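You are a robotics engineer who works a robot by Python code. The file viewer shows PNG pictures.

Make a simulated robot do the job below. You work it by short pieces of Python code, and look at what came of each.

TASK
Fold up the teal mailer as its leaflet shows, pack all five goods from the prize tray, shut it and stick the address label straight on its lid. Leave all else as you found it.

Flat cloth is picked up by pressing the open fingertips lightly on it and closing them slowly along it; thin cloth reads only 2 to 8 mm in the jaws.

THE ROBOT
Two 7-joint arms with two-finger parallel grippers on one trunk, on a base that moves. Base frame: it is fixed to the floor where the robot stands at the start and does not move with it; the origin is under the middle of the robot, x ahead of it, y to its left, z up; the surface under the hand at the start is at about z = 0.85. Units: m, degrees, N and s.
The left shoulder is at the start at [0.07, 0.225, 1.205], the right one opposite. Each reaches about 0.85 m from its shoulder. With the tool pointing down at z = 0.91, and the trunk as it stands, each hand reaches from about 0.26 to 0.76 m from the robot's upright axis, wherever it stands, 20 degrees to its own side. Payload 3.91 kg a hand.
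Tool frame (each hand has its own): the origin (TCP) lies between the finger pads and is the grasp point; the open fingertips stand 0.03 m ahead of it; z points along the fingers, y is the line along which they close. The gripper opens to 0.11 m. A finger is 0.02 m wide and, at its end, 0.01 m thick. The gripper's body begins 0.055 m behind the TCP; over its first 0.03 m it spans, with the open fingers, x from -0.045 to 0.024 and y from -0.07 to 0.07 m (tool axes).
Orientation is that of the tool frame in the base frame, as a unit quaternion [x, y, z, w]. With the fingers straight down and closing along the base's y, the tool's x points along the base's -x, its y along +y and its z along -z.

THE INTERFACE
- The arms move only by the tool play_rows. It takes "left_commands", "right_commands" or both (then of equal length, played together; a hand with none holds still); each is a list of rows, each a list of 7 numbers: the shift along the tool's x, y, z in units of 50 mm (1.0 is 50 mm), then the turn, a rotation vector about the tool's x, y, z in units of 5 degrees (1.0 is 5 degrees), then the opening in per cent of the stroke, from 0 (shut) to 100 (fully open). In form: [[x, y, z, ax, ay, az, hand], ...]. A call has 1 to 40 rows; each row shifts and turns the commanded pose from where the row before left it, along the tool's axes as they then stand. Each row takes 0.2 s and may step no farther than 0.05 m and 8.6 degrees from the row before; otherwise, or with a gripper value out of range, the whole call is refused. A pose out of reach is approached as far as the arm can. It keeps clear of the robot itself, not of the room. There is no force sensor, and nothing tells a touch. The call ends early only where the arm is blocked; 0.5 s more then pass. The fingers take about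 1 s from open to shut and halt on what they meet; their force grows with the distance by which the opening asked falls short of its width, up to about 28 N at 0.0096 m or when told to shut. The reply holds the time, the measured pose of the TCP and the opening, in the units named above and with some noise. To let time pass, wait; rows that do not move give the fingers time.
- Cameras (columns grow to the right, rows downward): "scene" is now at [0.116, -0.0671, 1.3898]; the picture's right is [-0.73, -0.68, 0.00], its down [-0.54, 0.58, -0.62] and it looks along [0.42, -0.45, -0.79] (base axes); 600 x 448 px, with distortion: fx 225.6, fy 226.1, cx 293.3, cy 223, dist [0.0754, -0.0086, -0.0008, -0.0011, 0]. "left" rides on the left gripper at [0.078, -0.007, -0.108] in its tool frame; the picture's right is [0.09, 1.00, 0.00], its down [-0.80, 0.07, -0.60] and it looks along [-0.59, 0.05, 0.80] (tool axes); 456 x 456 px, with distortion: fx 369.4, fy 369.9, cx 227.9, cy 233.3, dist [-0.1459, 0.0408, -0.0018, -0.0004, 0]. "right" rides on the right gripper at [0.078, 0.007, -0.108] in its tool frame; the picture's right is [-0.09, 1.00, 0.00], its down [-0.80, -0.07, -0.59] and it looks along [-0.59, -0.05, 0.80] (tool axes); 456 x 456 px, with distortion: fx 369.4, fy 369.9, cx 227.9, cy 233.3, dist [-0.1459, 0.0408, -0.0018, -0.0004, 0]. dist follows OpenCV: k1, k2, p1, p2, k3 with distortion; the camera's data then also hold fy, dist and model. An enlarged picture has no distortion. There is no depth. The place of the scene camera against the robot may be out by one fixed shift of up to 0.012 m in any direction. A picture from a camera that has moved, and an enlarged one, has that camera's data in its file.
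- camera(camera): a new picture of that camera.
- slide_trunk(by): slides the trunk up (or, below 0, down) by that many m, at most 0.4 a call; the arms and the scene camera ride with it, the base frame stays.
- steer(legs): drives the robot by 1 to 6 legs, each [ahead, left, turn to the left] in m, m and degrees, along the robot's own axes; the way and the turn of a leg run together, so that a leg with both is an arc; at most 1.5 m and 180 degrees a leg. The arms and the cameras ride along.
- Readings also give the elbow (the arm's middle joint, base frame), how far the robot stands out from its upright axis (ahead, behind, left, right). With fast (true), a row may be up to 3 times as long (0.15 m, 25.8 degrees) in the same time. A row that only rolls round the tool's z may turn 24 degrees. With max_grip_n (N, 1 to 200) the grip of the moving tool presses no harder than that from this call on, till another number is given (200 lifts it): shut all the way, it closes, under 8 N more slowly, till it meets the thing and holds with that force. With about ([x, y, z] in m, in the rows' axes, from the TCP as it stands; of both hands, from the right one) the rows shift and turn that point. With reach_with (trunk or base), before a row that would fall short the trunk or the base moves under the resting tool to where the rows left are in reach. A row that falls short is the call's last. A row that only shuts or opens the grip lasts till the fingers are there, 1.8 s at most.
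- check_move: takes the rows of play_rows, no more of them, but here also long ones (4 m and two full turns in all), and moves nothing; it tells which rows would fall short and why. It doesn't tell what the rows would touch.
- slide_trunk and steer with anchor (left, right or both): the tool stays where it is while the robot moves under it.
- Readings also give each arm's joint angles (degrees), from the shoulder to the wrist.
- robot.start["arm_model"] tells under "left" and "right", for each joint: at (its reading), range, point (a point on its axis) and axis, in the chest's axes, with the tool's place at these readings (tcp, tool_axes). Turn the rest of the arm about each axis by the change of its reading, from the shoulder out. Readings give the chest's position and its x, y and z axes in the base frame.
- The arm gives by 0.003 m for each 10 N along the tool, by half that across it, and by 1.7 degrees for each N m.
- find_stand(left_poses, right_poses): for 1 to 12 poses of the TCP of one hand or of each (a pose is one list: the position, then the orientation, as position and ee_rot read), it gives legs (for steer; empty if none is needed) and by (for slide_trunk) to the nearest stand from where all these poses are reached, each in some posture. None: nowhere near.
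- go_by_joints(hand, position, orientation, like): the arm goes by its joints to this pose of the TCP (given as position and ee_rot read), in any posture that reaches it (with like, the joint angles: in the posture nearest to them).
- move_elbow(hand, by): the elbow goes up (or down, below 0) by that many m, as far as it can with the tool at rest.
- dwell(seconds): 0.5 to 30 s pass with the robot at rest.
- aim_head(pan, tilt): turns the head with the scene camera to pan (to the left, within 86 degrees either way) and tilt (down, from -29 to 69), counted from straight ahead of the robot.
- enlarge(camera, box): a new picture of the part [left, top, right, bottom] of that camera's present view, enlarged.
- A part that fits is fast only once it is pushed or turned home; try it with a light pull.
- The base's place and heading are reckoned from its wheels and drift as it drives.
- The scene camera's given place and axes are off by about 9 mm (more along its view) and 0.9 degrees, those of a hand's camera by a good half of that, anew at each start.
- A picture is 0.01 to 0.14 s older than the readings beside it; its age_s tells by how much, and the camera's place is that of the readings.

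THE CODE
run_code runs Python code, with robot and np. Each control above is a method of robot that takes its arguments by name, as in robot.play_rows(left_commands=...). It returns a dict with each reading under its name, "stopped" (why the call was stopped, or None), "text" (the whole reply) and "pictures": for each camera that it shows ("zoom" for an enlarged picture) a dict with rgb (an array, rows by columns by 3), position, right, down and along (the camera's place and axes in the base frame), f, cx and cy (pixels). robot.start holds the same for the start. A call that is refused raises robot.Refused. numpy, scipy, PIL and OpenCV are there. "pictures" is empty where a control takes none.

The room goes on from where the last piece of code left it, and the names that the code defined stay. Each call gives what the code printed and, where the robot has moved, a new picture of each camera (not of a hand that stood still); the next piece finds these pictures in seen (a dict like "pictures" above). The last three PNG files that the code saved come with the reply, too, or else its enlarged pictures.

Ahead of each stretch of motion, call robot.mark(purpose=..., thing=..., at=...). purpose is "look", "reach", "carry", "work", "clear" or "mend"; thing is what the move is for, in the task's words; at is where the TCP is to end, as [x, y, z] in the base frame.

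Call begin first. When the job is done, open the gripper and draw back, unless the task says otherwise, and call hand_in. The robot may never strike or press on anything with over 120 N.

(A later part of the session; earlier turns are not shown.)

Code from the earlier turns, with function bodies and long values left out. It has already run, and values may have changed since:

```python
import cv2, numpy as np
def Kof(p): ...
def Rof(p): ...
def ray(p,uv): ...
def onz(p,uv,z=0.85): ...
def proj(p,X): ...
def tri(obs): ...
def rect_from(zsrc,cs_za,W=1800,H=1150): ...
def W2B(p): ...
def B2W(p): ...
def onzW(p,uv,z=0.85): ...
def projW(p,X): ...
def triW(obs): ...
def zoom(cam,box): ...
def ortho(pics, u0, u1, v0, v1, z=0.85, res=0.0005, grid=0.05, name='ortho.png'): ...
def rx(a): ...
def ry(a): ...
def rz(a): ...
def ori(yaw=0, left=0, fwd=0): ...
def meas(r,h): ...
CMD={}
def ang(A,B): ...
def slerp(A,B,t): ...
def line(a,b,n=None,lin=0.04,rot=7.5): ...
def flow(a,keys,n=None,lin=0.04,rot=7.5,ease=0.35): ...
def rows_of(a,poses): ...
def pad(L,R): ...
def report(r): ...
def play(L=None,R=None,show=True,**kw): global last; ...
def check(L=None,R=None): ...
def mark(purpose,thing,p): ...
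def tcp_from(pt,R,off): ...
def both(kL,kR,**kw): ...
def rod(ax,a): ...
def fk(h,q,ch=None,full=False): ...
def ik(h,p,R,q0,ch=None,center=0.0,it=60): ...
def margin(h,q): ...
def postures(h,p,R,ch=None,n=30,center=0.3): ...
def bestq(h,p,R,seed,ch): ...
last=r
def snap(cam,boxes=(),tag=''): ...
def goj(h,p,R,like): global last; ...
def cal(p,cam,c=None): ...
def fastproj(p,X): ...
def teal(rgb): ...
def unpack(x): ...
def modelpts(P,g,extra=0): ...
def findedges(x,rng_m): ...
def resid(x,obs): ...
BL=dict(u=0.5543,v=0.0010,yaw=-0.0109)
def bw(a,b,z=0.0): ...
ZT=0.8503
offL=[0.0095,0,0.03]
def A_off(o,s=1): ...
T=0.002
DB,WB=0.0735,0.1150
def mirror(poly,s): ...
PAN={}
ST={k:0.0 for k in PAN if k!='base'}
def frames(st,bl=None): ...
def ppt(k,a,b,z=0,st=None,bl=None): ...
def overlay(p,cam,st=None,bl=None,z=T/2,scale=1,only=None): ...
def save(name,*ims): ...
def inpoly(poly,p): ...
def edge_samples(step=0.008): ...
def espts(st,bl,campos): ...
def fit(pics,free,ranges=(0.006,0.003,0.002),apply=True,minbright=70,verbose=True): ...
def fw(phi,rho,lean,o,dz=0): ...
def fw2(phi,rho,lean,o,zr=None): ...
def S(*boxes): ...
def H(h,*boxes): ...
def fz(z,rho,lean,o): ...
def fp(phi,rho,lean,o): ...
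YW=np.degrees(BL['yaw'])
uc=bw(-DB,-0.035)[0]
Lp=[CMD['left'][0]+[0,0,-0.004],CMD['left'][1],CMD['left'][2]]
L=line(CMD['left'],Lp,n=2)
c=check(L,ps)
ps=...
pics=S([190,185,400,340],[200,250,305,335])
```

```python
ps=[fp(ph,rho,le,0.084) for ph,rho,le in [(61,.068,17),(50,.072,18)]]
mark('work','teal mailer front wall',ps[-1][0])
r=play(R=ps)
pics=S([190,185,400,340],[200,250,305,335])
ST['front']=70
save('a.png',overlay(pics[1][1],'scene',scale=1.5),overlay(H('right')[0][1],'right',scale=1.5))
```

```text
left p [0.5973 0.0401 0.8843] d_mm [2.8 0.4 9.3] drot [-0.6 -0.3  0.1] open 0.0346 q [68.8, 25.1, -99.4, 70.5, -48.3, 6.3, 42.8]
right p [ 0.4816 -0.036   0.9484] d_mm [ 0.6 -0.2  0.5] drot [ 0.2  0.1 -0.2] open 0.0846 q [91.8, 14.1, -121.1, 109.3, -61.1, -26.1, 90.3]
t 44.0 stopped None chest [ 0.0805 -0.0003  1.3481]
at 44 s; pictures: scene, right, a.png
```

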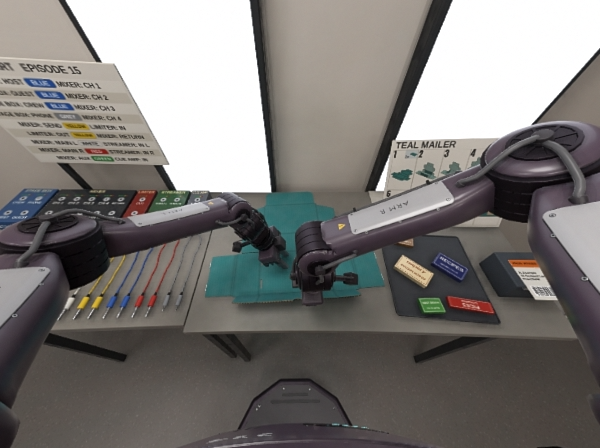

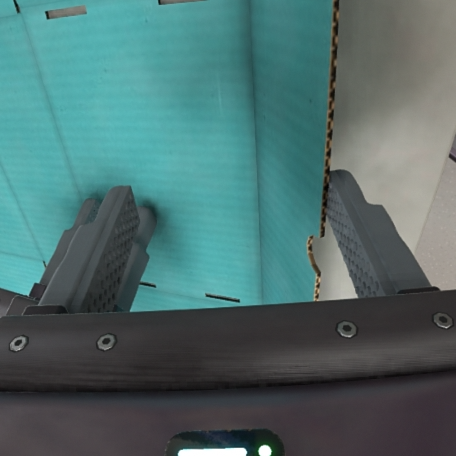

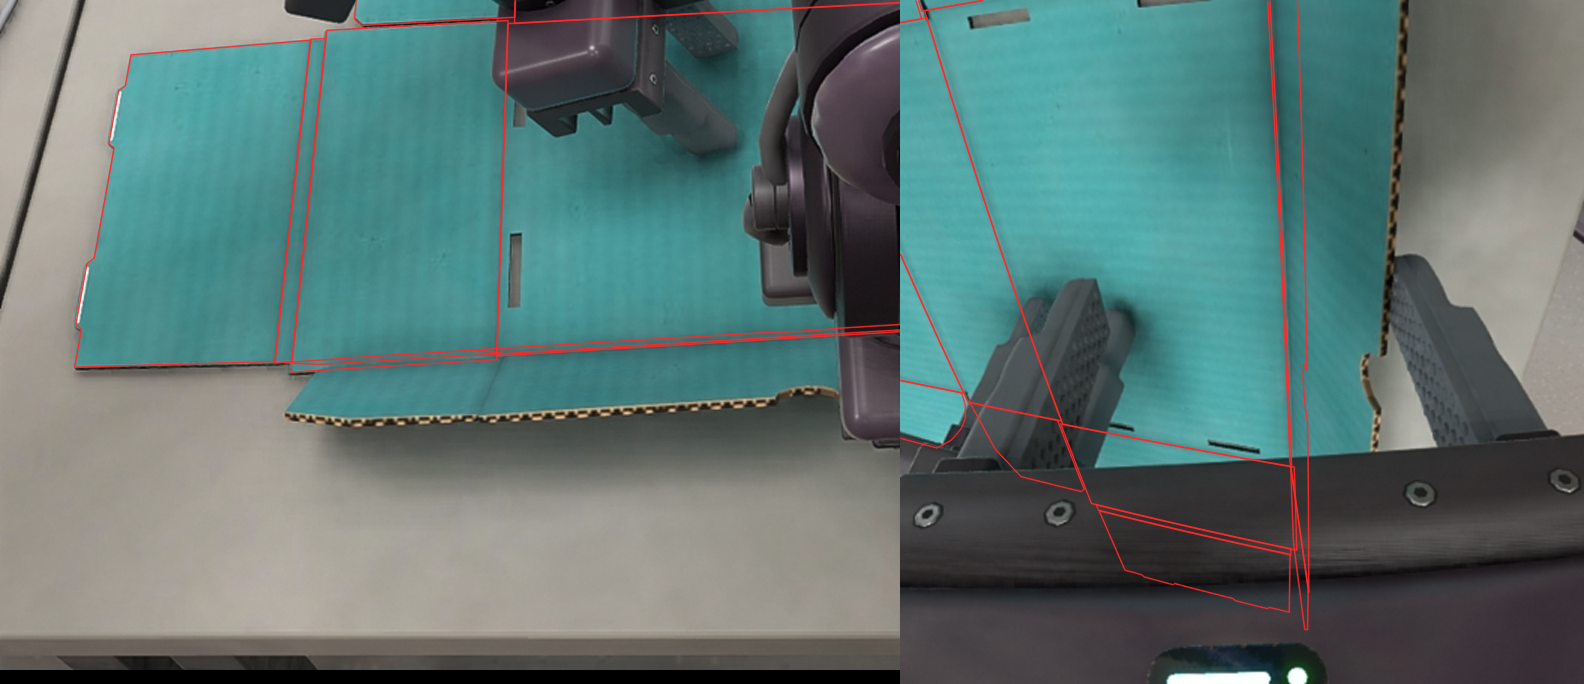

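```python
ps=[fp(ph,rho,le,0.084) for ph,rho,le in [(42,.072,23),(33,.072,29),(25,.072,35)]]
mark('work','teal mailer front wall',ps[-1][0])
r=play(R=ps)
pics=S([190,185,400,340],[200,250,305,335])
ST['front']=40
fit(pics,['u','v','yaw','front'],ranges=(0.015,0.008,0.005,0.003,0.002))
save('a.png',overlay(pics[1][1],'scene',scale=1.5),overlay(H('right')[0][1],'right',scale=1.5))
```

```text
left p [0.5973 0.0401 0.8843] d_mm [2.8 0.4 9.3] drot [-0.6 -0.3  0.1] open 0.0346 q [69.0, 25.2, -99.3, 70.7, -48.4, 6.3, 42.9]
right p [ 0.4503 -0.0347  0.9312] d_mm [1.7 1.1 0.8] drot [-0.1 -0.1 -0. ] open 0.0846 q [86.5, 4.0, -127.6, 113.8, -70.3, -50.9, 111.4]
t 45.1 stopped None chest [ 0.0787 -0.0006  1.3457]
n [144, 50] rms mm 0.43 {'u': (0.5683, 0.0001), 'v': (-0.0004, 0.0001), 'yaw': (0.0509, 0.0004), 'front': (52.4485, 0.1388)}
at 45 s; pictures: scene, right, a.png
```

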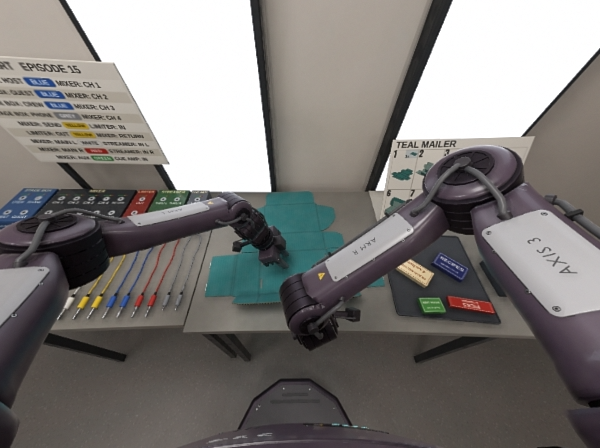

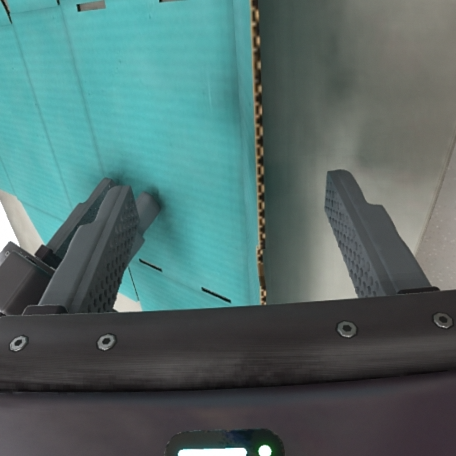

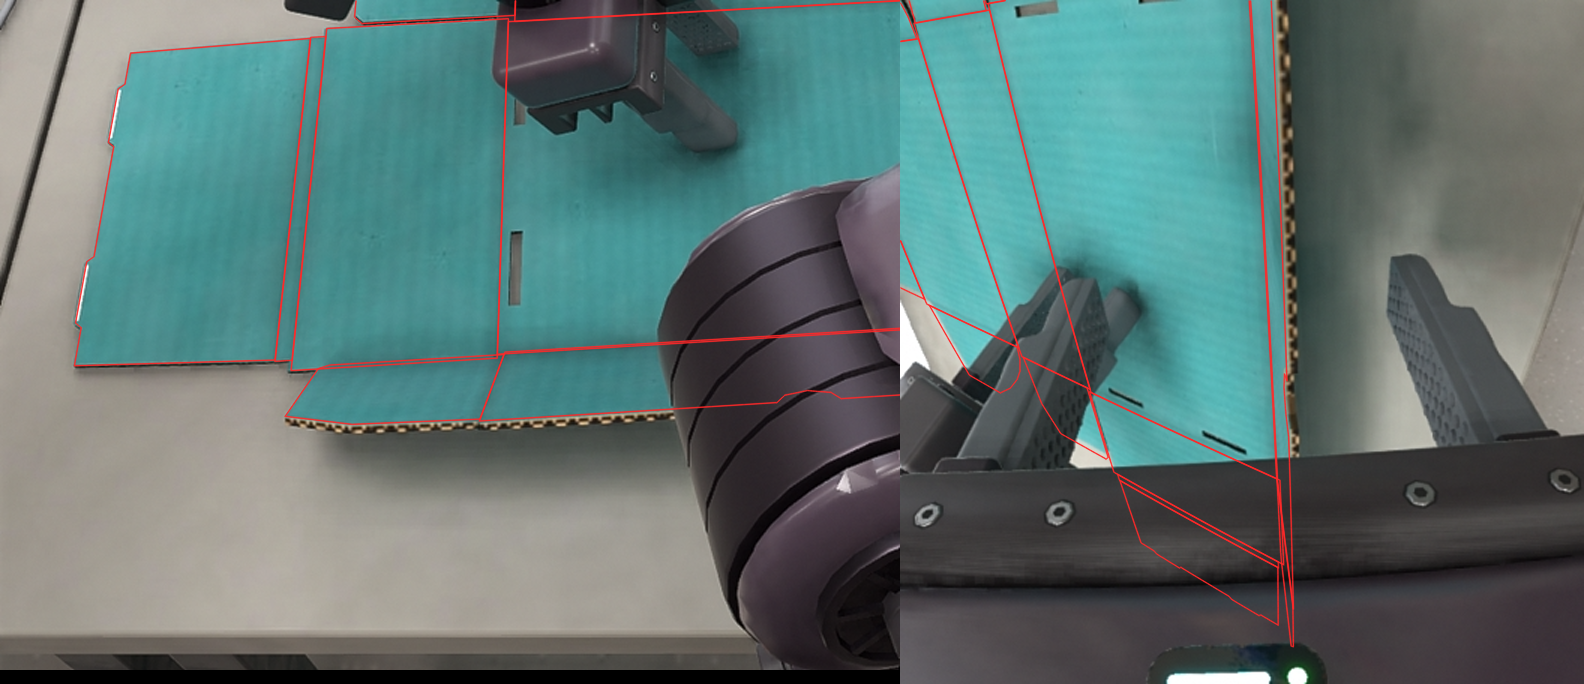

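```python
RL=ori(-90+YW,left=25)
pn=lambda z: tcp_from(bw(0.0555,0.046,z),RL,offL)
l0=CMD['left']
L=flow(l0,[[l0[0]+[0.003,0,0.013],l0[1],0.035],[pn(0.007),RL,0.035],[pn(-0.007),RL,0.035]],n=6)
vW=bw(0,-0.040)[1]; uc=bw(-DB,-0.040)[0]
R=flow(CMD['right'],[fp(48,.066,30,0.084)],n=6)
def fq(th,rho,lean,o=0.084):
    # fingertip on the wall's outer face at wall angle th; the contact rolls from the pad corner to the tip's end
    R=ori(90+YW,fwd=-lean); t=np.radians(th); rad=np.array([-np.cos(t),0,np.sin(t)]); nrm=np.array([-np.sin(t),0,-np.cos(t)])
    pt=np.array([uc,bw(-DB-rho*np.cos(t),-0.040)[1],ZT+0.001])+rho*rad+0.001*nrm
    rel=th+lean-180   # >0: the nail side of the tip is the lowest
    pt=pt+nrm*max(0,0.007*np.sin(np.radians(rel)))
    return [tcp_from(pt,R,A_off(o)),R,o]
R+=[fq(th,.065,le) for th,le in [(58,28),(72,25),(88,22),(104,19),(119,16),(132,14),(142,12),(147,12),(147,12),(147,12),(147,12)]]
c=check(L,R)
mark('work','teal mailer front wall',R[-1][0])
if 'short' not in c['text']: r=play(L,R)
pics=S([190,185,400,340],[200,250,305,335]); ST['front']=145
fit(pics,['u','v','yaw'],ranges=(0.005,0.003,0.002))
save('a.png',overlay(pics[1][1],'scene',scale=1.5),overlay(H('right')[0][1],'right',scale=1.5))
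```

```text
every row is in reach
left p [0.6221 0.0529 0.8841] d_mm [0.1 0.5 9.6] drot [-0.4 -0.7  0.3] open 0.0349 q [69.1, 23.1, -98.5, 63.6, -49.7, 9.2, 42.7]
right p [ 0.5846 -0.0391  0.9301] d_mm [-1.2  0.1  4.5] drot [0.  1.1 0.3] open 0.0850 q [90.8, 11.1, -122.4, 83.8, -54.9, -6.4, 70.4]
t 48.6 stopped None chest [ 0.0764 -0.001   1.3467]
n [127, 44] rms mm 0.47 {'u': (0.569, 0.0001), 'v': (-0.0013, 0.0001), 'yaw': (0.0612, 0.0004)}
at 49 s; pictures: scene, right, left, a.png
```

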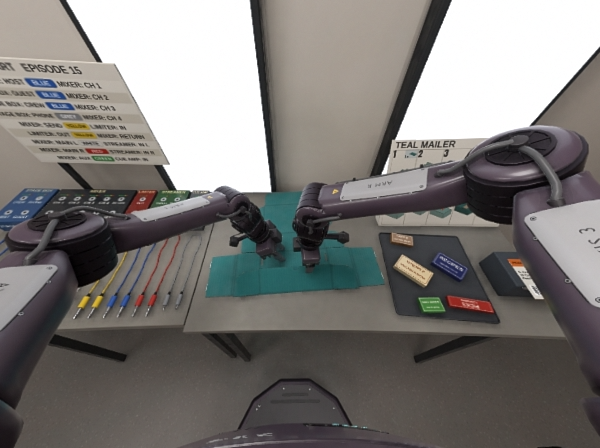

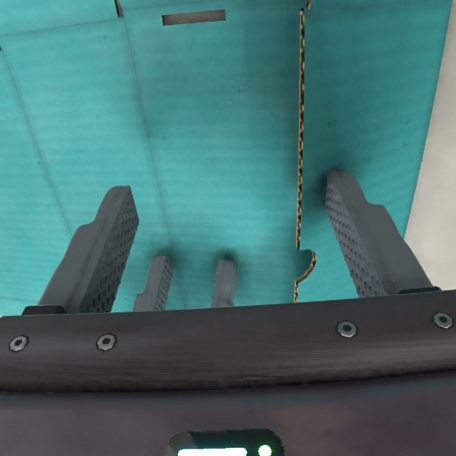

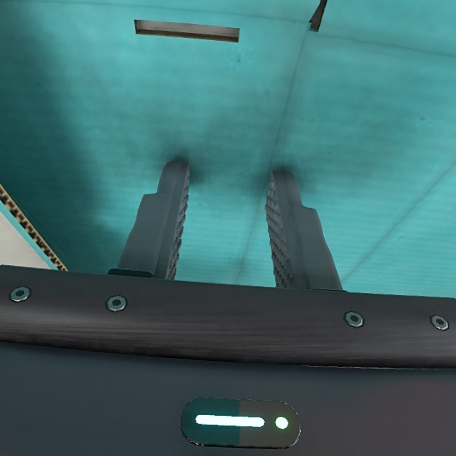

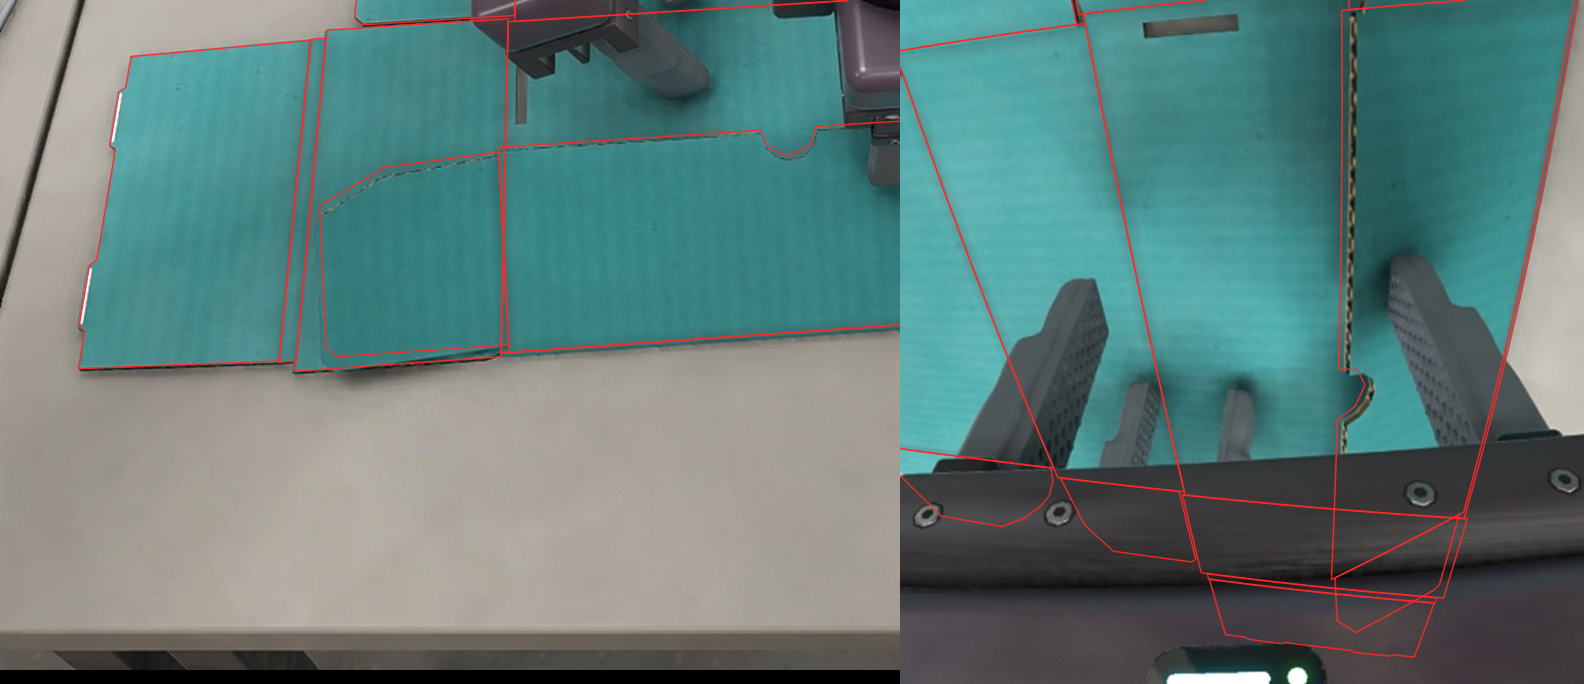

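```python
def camang(h,uv,k,pt,lo,hi,pic=None):
    p=cal(pic or H(h)[0][1],h); best=None
    for a in np.arange(lo,hi,0.25):
        X=np.array([ppt(k,*q,st={**ST,k:a}) for q in np.linspace(pt[0],pt[1],60)]); w,_=fastproj(p,W2B(X)); d=np.linalg.norm(w-np.array(uv),axis=1).min()
        if best is None or d<best[0]: best=(d,a)
    return best
print(camang('right',(301.5,120),'front',[(-.1517,-.112),(-.1517,0)],120,170))
YW=np.degrees(BL['yaw']); uc=bw(-DB,-0.040)[0]
R=[fq(th,.065,le) for th,le in [(135,13),(118,16),(100,19),(82,22),(64,25)]]
mark('work','teal mailer front wall',R[-1][0])
r=play(R=R)
pics=S([190,185,400,340],[200,250,305,335]); ST['front']=75
save('a.png',overlay(pics[1][1],'scene',scale=1.5),overlay(H('right')[0][1],'right',scale=1.5))
```

```text
(np.float64(0.8661358586121363), np.float64(142.0))
left p [0.6221 0.0529 0.8841] d_mm [0.2 0.5 9.6] drot [-0.4 -0.8  0.2] open 0.0348 q [69.8, 23.2, -99.9, 64.1, -48.8, 9.8, 43.5]
right p [ 0.495  -0.0441  0.9527] d_mm [ 1.   0.8 -1.5] drot [ 0.   0.2 -0.1] open 0.0843 q [93.8, 13.9, -124.4, 111.3, -59.1, -33.0, 91.2]
t 50.9 stopped None chest [ 0.0773 -0.001   1.3471]
at 51 s; pictures: scene, right, a.png
```

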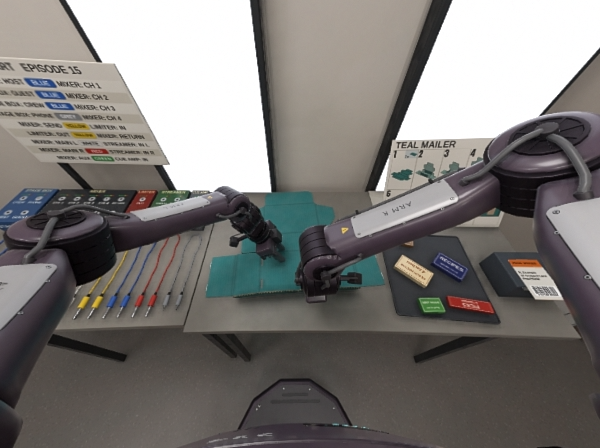

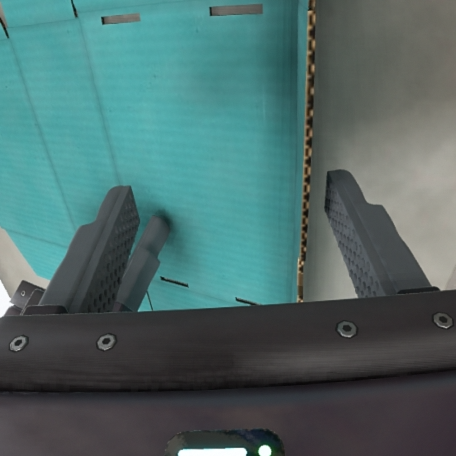

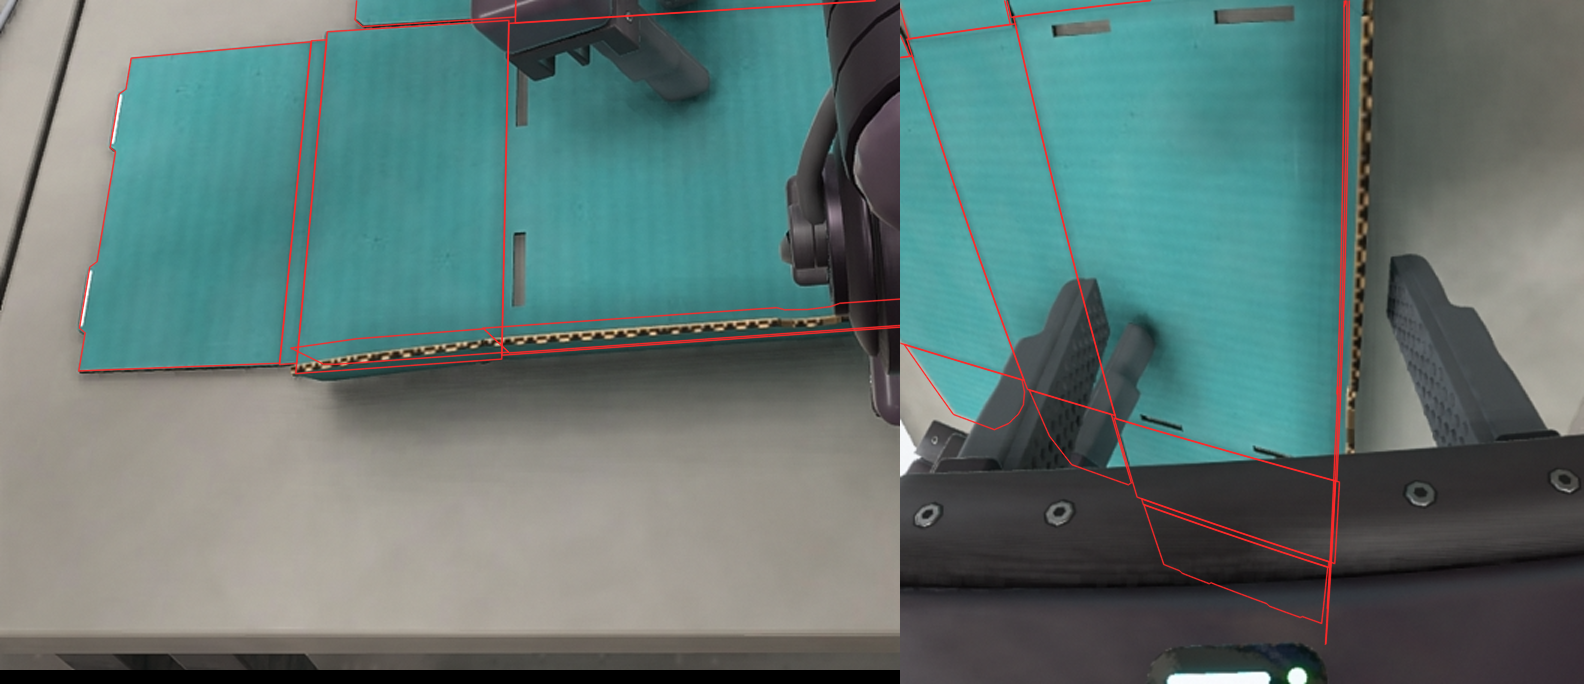

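```python
print(camang('right',(309,120),'front',[(-.1517,-.112),(-.1517,0)],50,100))
R=[fq(th,.065,le) for th,le in [(78,23),(96,20),(114,16),(131,13),(146,11),(159,9),(169,8),(175,8),(175,8),(175,8)]]
mark('work','teal mailer front wall',R[-1][0])
r=play(R=R)
pics=S([190,185,400,340],[200,250,305,335]); ST['front']=168
save('a.png',overlay(pics[1][1],'scene',scale=1.5),overlay(H('right')[0][1],'right',scale=1.5))
```

```text
(np.float64(1.5115975007200946), np.float64(72.0))
left p [0.6221 0.0529 0.8841] d_mm [0.2 0.5 9.6] drot [-0.2 -0.9  0.3] open 0.0348 q [70.0, 22.9, -99.9, 63.5, -49.0, 10.1, 43.4]
right p [ 0.5977 -0.039   0.9056] d_mm [-2.4  0.2 11.7] drot [-0.1  2.5  0.1] open 0.0850 q [87.2, 6.9, -123.0, 71.9, -55.5, 2.1, 64.5]
t 53.0 stopped None chest [ 0.0749 -0.0013  1.3437]
at 53 s; pictures: scene, right, a.png
```

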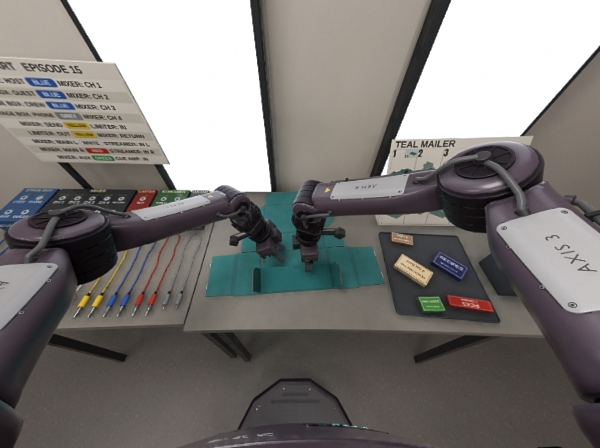

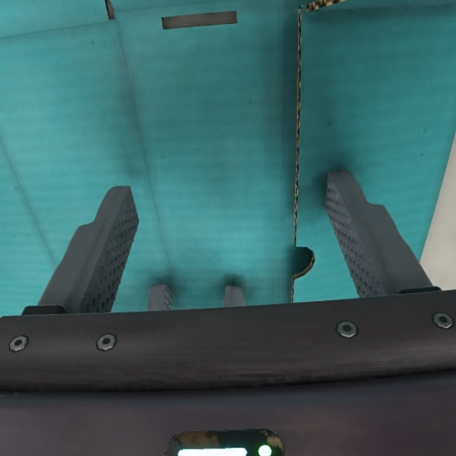

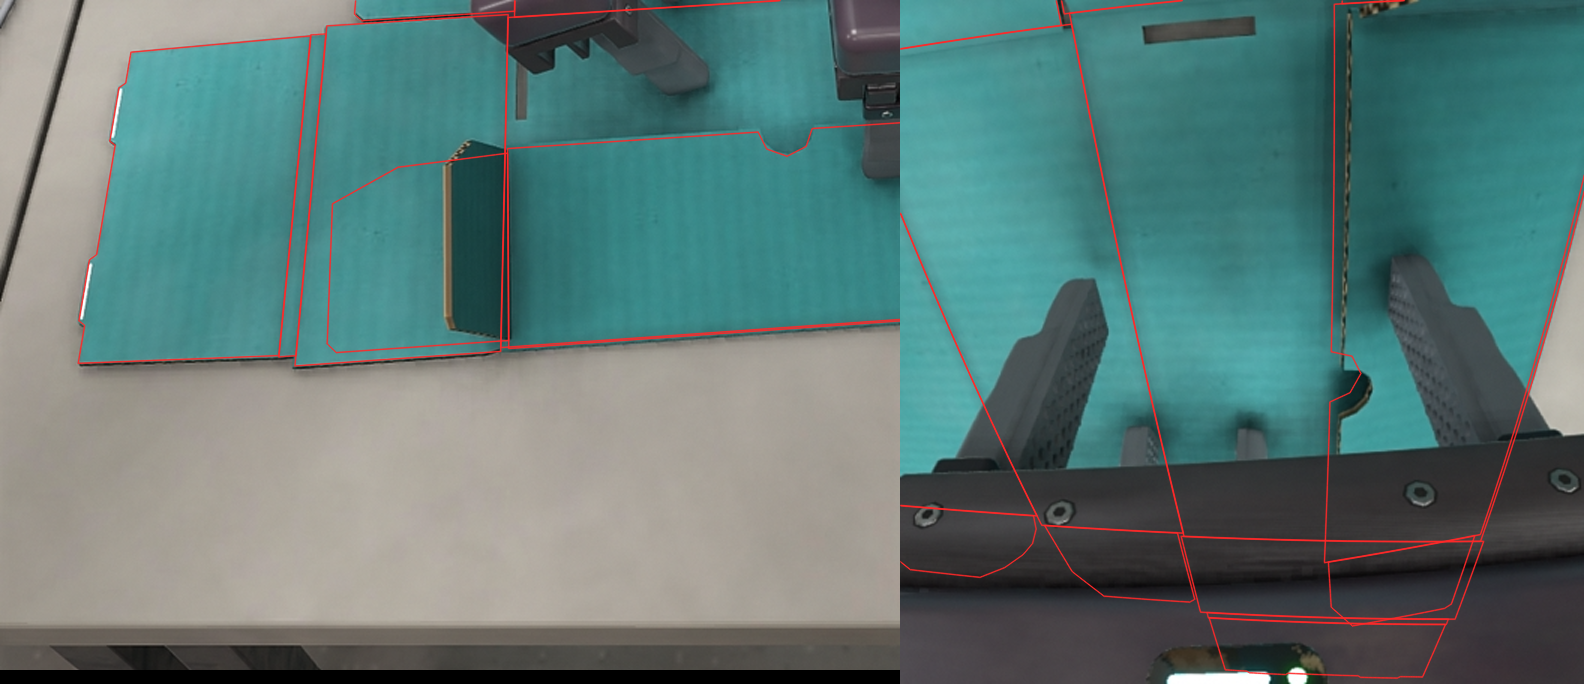

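```python
print(camang('right',(298,120),'front',[(-.1517,-.112),(-.1517,0)],140,180))
R=[fq(th,.065,le) for th,le in [(163,9),(148,11),(130,13),(111,16),(92,19),(74,21)]]
mark('work','teal mailer front wall',R[-1][0])
r=play(R=R)
pics=S([190,185,400,340],[200,250,305,335]); ST['front']=84; ST['efL']=ST['efR']=-40
save('a.png',overlay(pics[1][1],'scene',scale=1.5),overlay(H('right')[0][1],'right',scale=1.5))
save('b.png',overlay(pics[0][1],'scene',scale=2))
```

```text
(np.float64(0.295649256816413), np.float64(160.75))
left p [0.6223 0.0529 0.8841] d_mm [0.4 0.5 9.6] drot [-0.4 -0.7  0.3] open 0.0348 q [70.1, 23.5, -99.7, 64.7, -49.1, 9.7, 43.8]
right p [ 0.5068 -0.0447  0.9571] d_mm [-0.8 -0.4  0.6] drot [ 0.1 -0.2  0.2] open 0.0838 q [95.3, 15.4, -122.8, 109.3, -58.7, -26.3, 87.5]
t 54.8 stopped None chest [ 0.0785 -0.0011  1.343 ]
at 55 s; pictures: scene, right, a.png, b.png
```

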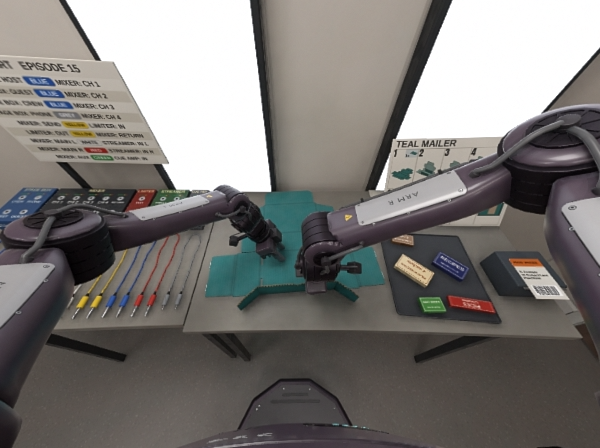

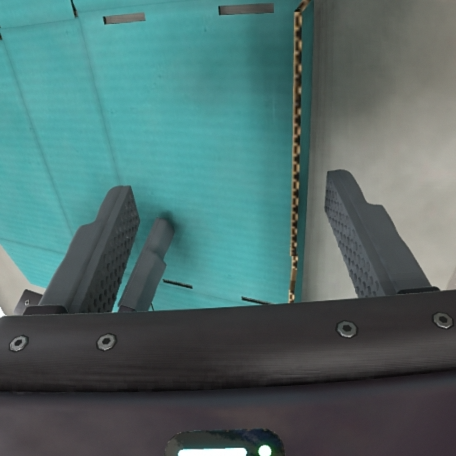

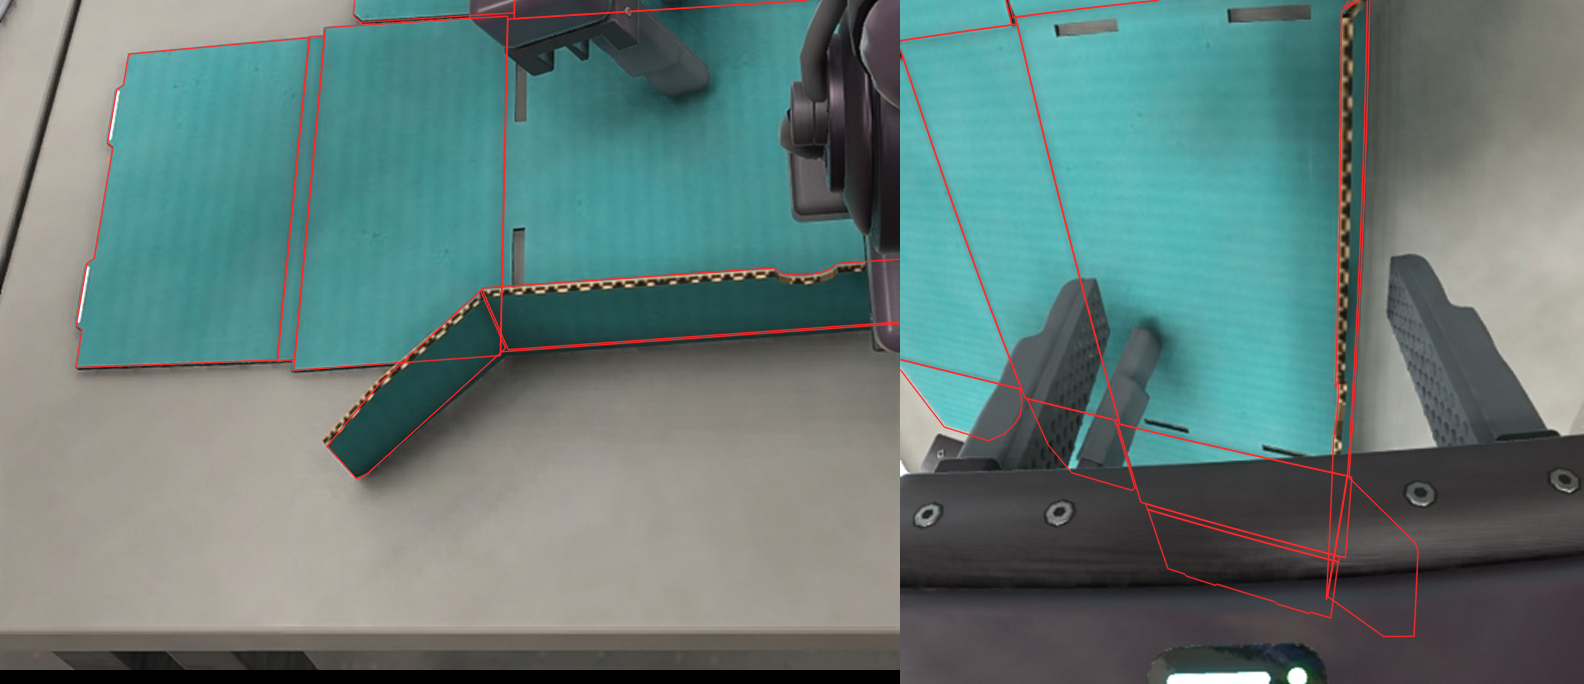

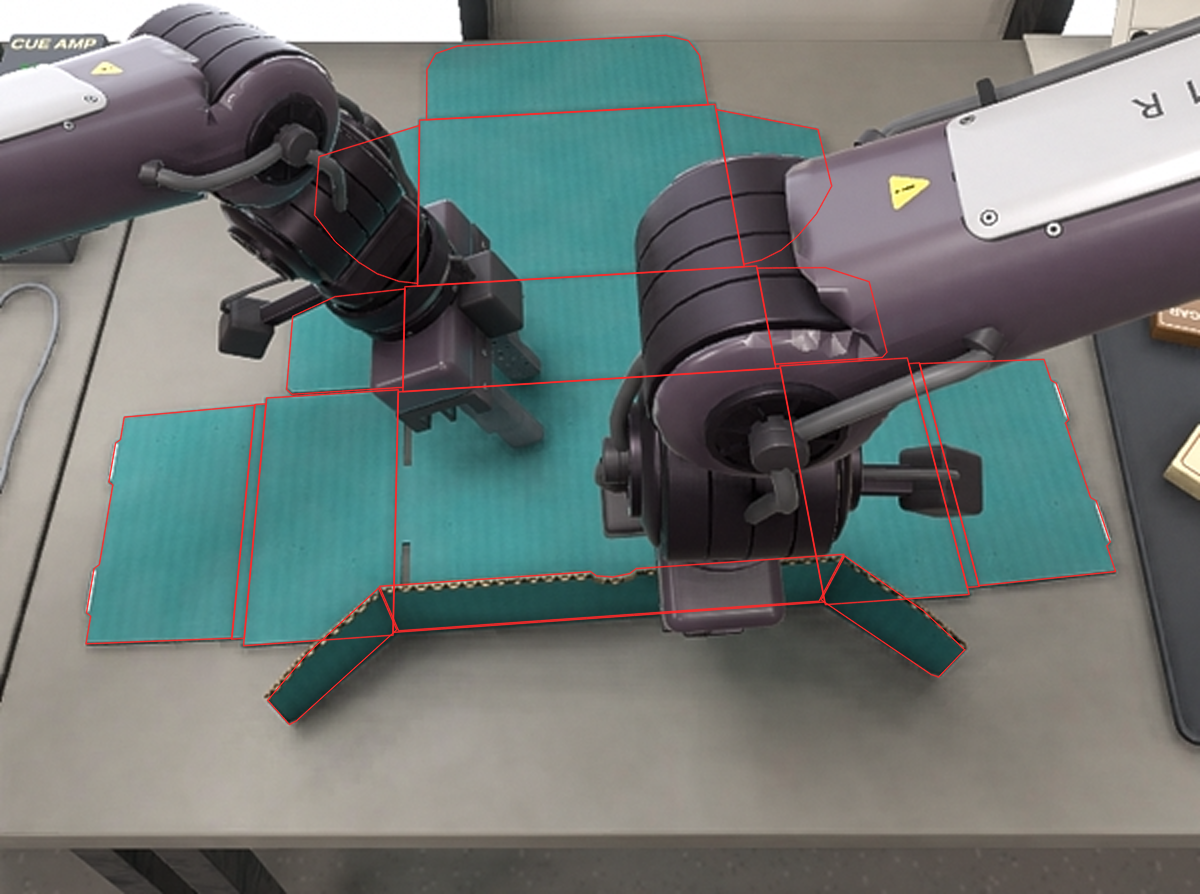

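```python
fit(pics,['u','v','yaw'],ranges=(0.004,0.002)); ST['front']=83.5
def gboxes(o):
    B={}
    for s,n in ((1,'+'),(-1,'-')):
        B['tip'+n]=(np.eye(3),np.array([0,s*(o/2+0.005),0.0175]),np.array([0.0098,0.005,0.0125]))
        B['fin'+n]=(np.eye(3),np.array([0,s*(o/2+0.009),-0.025]),np.array([0.011,0.009,0.03]))
    B['body']=(np.eye(3),np.array([0,0,-0.08]),np.array([0.025,0.07,0.025]))
    B['motor']=(np.eye(3),np.array([-0.01,0,-0.08]),np.array([0.035,0.045,0.025]))
    B['wrist']=(np.eye(3),np.array([0,0,-0.165]),np.array([0.045,0.045,0.06]))
    Rc=np.array([[0.8,0,0.6],[0,1,0],[-0.6,0,0.8]]).T
    B['cam']=(Rc,np.array([0.078,0,-0.108])-Rc[:,2]*0.016,np.array([0.022,0.028,0.017]))
    B['stalk']=(np.eye(3),np.array([0.055,0,-0.125]),np.array([0.025,0.012,0.012]))
    return B
CS=np.array([[i,j,k] for i in(-1,1) for j in(-1,1) for k in(-1,1)])
PS={}
for k,v in PAN.items():
    poly=np.array(v['poly']); g=[(a,b) for a in np.arange(poly[:,0].min(),poly[:,0].max(),0.008) for b in np.arange(poly[:,1].min(),poly[:,1].max(),0.008) if inpoly(poly,(a,b))]
    for i in range(len(poly)): g+=list(np.linspace(poly[i],poly[(i+1)%len(poly)],max(2,int(np.linalg.norm(poly[i]-poly[(i+1)%len(poly)])/0.003))))
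    PS[k]=np.c_[np.array(g),np.zeros(len(g))]
def clear(pose,st=None,bl=None,lim=0.008,skip=()):
    p,R,o=pose; F=frames(st or ST,bl); out=[]
    W={k:PS[k]@F[k][0].T+F[k][1] for k in PAN}
    for n,(Rb,c,hs) in gboxes(o).items():
        Rw=R@Rb; cw=p+R@c; zmin=((CS*hs)@Rw.T+cw)[:,2].min()-ZT
        if zmin<lim and (n,'table') not in skip: out.append('%s/table %.0f'%(n,zmin*1000))
        for k,X in W.items():
            if (n,k) in skip or (n[:3],k) in skip: continue
            q=np.abs((X-cw)@Rw)-hs; d=(np.linalg.norm(np.maximum(q,0),axis=1)+np.minimum(q.max(1),0)).min()-T/2
            if d<lim: out.append('%s/%s %.0f'%(n,k,d*1000))
    return ', '.join(out)
def lowest(pose):
    p,R,o=pose; return {n:round((((CS*hs)@(R@Rb).T+p+R@c)[:,2].min()-ZT)*1000) for n,(Rb,c,hs) in gboxes(o).items() if n in('body','cam','wrist')}
def earpose(th,eps,gam,bl,o=0.0,d=0.02,r=0.05,k='ebR'):
    st={**ST,'back':th,k:eps}; Rp,t=frames(st,bl)[k]; g=np.radians(gam)
    hh=Rp@np.array([np.sin(g),-np.cos(g),0]); n=Rp[:,2]; z=-hh; y=n; x=np.cross(y,z)
    R=np.array([x,y,z]).T
    piv=Rp@np.array([DB+r,-(0.1122+d+0.015),0])+t   # middle of the pads' contact
    return [piv-z*0.015,R,o],st
bl2=dict(u=0.525,v=0.005,yaw=0.0); CH=B2W(last['chest position'])
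q=np.array([70,25,-95,50,-55,35,105.])
for th,eps,gam in [(0,45,0),(15,42,5),(30,36,12),(45,28,22),(60,20,30),(75,10,36),(90,2,38),(105,-4,38),(120,-10,36),(135,-18,33),(150,-28,30),(158,-35,28)]:
    ps,st=earpose(th,eps,gam,bl2); q,mg=bestq('right',ps[0],ps[1],q,CH)
    print(th,np.round(ps[0],3),np.round(q),'%.0f'%mg,lowest(ps),clear(ps,st,bl2,skip=[('tip','ebR'),('fin','ebR')]))
```

```text
n [146, 50] rms mm 0.44 {'u': (0.5692, 0.0001), 'v': (-0.0014, 0.0001), 'yaw': (0.0617, 0.0003)}
0 [ 0.649 -0.143  0.887] [ 61.  28. -83.  43. -57.  32. 103.] 27 {'body': 26, 'wrist': 79, 'cam': 83} 
15 [ 0.639 -0.144  0.897] [ 54.  36. -74.  57. -52.  26.  95.] 32 {'body': 28, 'wrist': 75, 'cam': 70} 
30 [ 0.63  -0.147  0.903] [ 52.  39. -74.  60. -48.  30.  83.] 36 {'body': 27, 'wrist': 67, 'cam': 53} 
45 [ 0.622 -0.15   0.907] [ 55.  39. -80.  58. -48.  38.  69.] 36 {'body': 31, 'wrist': 65, 'cam': 42} 
60 [ 0.613 -0.152  0.909] [ 57.  40. -83.  59. -49.  39.  54.] 35 {'body': 41, 'wrist': 69, 'cam': 37} 
75 [ 0.606 -0.154  0.91 ] [ 58.  41. -84.  61. -49.  38.  37.] 35 {'body': 56, 'wrist': 78, 'cam': 38} 
90 [ 0.597 -0.154  0.911] [ 54.  44. -80.  68. -48.  32.  22.] 36 {'body': 74, 'wrist': 89, 'cam': 43} motor/dR 7
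105 [ 0.586 -0.154  0.909] [ 47.  49. -73.  75. -44.  27.   8.] 40 {'body': 56, 'wrist': 78, 'cam': 38} motor/dR 7
120 [ 0.576 -0.154  0.906] [ 40.  51. -68.  80. -39.  24.  -8.] 45 {'body': 37, 'wrist': 65, 'cam': 35} 
135 [ 0.568 -0.152  0.903] [ 36.  52. -65.  82. -37.  22. -25.] 47 {'body': 25, 'wrist': 61, 'cam': 42} 
150 [ 0.56 -0.15  0.9 ] [ 34.  53. -63.  86. -36.  17. -41.] 48 {'body': 23, 'wrist': 68, 'cam': 63} 
158 [ 0.556 -0.147  0.898] [ 33.  54. -62.  89. -36.  11. -49.] 48 {'body': 28, 'wrist': 78, 'cam': 80}
at 55 s; pictures: none, as the robot has not moved
```

```python
def ppose(k,a,b,zdir,ydir,o,st=None,bl=None,off=(0,0,0)):
    Rp,t=frames(st or ST,bl)[k]; z=Rp@np.array(zdir,float); z/=np.linalg.norm(z); y=Rp@np.array(ydir,float); y/=np.linalg.norm(y)
    R=np.array([np.cross(y,z),y,z]).T; return [Rp@np.array([a,b,0])+t-R@np.array(off,float),R,o]
g0=ppose('front',-DB-0.070,-0.040,(1,0,0),(0,0,-1),0.02); print(g0,ang(g0[1],CMD['right'][1]))
R=flow(CMD['right'],[g0],n=4); g0c=[g0[0],g0[1],0.0]
mark('reach','teal mailer front wall',g0[0])
r=play(R=R+[g0c],max_grip_n=14,show=False)
l0=CMD['left']; lup=[l0[0]+[0,0,0.02],l0[1],l0[2]]
def blmix(t): return {k:BL[k]+(bl2[k]-BL[k])*t for k in bl2}
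R=[g0c,g0c]+[ppose('front',-DB-0.070,-0.040,(1,0,0),(0,0,-1),0.0,bl=blmix(t)) for t in (0.12,0.4,0.72,0.93,1.0)]
RL=ori(-90,left=25); 
ph=lambda z:[tcp_from([0.525+0.105,0.05,ZT+z],RL,offL),RL,0.035]
L=line(l0,lup,n=2)+line(lup,ph(0.012),n=5)+line(ph(0.012),ph(-0.007),n=3)
mark('carry','teal mailer (draw nearer)',R[-1][0])
r=play(L,R)
BL.update(bl2)
pics=S([190,185,400,345],[200,255,305,340]); fit(pics,['u','v','yaw'],ranges=(0.006,0.003,0.002))
save('b.png',overlay(pics[0][1],'scene',scale=2))
```

```text
[array([ 0.4904, -0.0463,  0.9209]), array([[ 0.0616, -0.9917,  0.113 ],
       [-0.9981, -0.0613,  0.007 ],
       [ 0.    , -0.1132, -0.9936]]), 0.02] 14.517714699584369
left p [0.6305 0.0546 0.8837] d_mm [0.5 0.5 9.2] drot [-0.5 -0.2 -0.1] open 0.0352 q [70.3, 21.8, -100.4, 60.9, -49.4, 12.1, 39.7]
right p [ 0.4446 -0.0353  0.9217] d_mm [ 1.  -0.3  0.8] drot [-0.1 -0.8  0.1] open 0.0029 q [88.4, 14.0, -121.1, 107.1, -60.3, -17.7, 91.0]
t 61.0 stopped None chest [ 0.0787 -0.0019  1.3461]
n [154, 49] rms mm 0.54 {'u': (0.5276, 0.0001), 'v': (0.005, 0.0001), 'yaw': (-0.0018, 0.0004)}
at 61 s; pictures: scene, right, left, b.png
```

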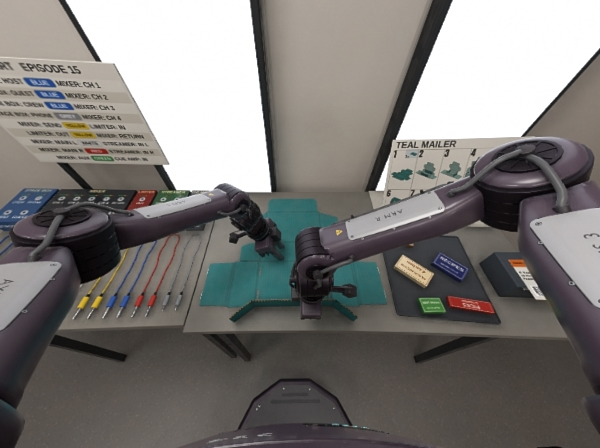

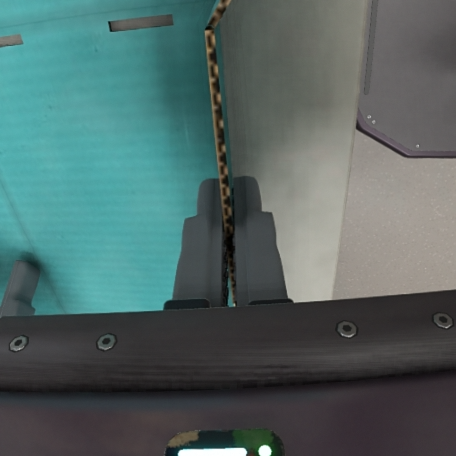

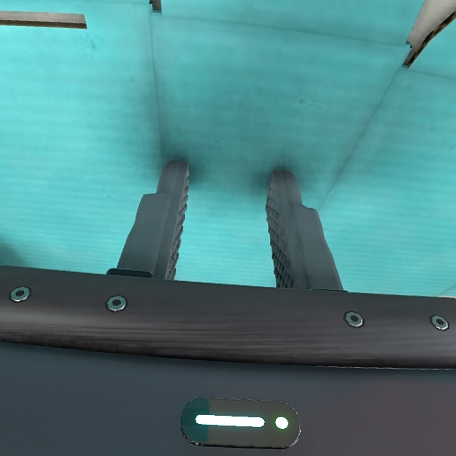

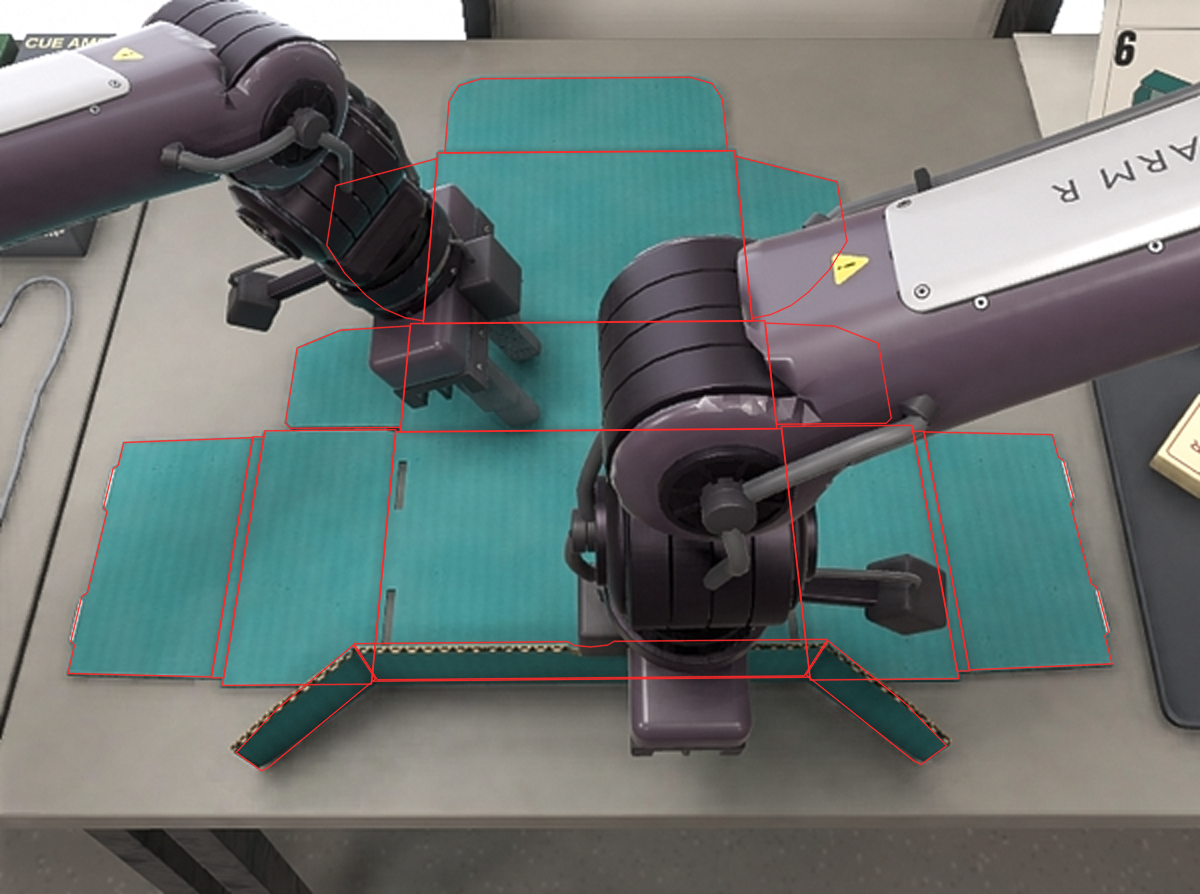

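```python
T=0.003; ZT=0.8495
YW=np.degrees(BL['yaw'])
def epose(s,a,b,z,lean,o=0.11):
    # outer finger's pad corner at blank coords (a, s*b, z); s=-1 right hand, +1 left hand; lean outward
    R=rz(np.degrees(BL['yaw']))@ori(0,left=s*lean)
    return [tcp_from(bw(a,s*b,z),R,[0,s*o/2,0.03]),R,o]
c0=CMD['right']
k1=[c0[0]+[0,0,0.012],c0[1],0.045]; k2=[c0[0]+[0.005,-0.005,0.062],slerp(c0[1],ori(0),0.1),0.06]; k3=[np.array([0.54,-0.09,0.98]),ori(40),0.10]
R=[[c0[0],c0[1],0.03]]+flow([c0[0],c0[1],0.03],[k1,k2,k3,epose(-1,0.118,0.187,0.04,3),epose(-1,0.118,0.186,0.012,3)],rot=8.2)
for ps in R: 
    t=clear(ps,lim=0.004)
    if t: print(ps[0],t)
c=check(R=R)
mark('reach','teal mailer back wall (by its right ear)',R[-1][0])
if 'short' not in c['text']: r=play(R=R)
pr=H('right')[0]; zr=H('right',[0,60,228,288])
fit([pr]+zr,['u','v'],apply=False)
fit(S([190,185,400,345]),['u','v','yaw'],apply=False)
save('a.png',overlay(pr[1],'right',scale=2),overlay(zr[0][1],'right',scale=2))
```

```text
every row is in reach
left p [0.6306 0.0545 0.8837] d_mm [0.6 0.5 9.2] drot [-0.6  0.   0. ] open 0.0352 q [70.8, 21.9, -100.8, 61.3, -49.4, 12.4, 40.2]
right p [ 0.6467 -0.1277  0.8959] d_mm [1.4 0.2 1.6] drot [-0.1 -0.1 -0.2] open 0.1085 q [78.6, 16.7, -109.6, 56.8, -62.7, 5.0, 133.3]
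t 65.1 stopped None chest [ 0.0785 -0.0012  1.3441]
n [29, 20] rms mm 0.65 {'u': (0.5276, 0.0002), 'v': (0.005, 0.0002)}
n [166] rms mm 0.49 {'u': (0.5279, 0.0001), 'v': (0.005, 0.0001), 'yaw': (-0.0024, 0.0004)}
at 65 s; pictures: scene, right, a.png
```

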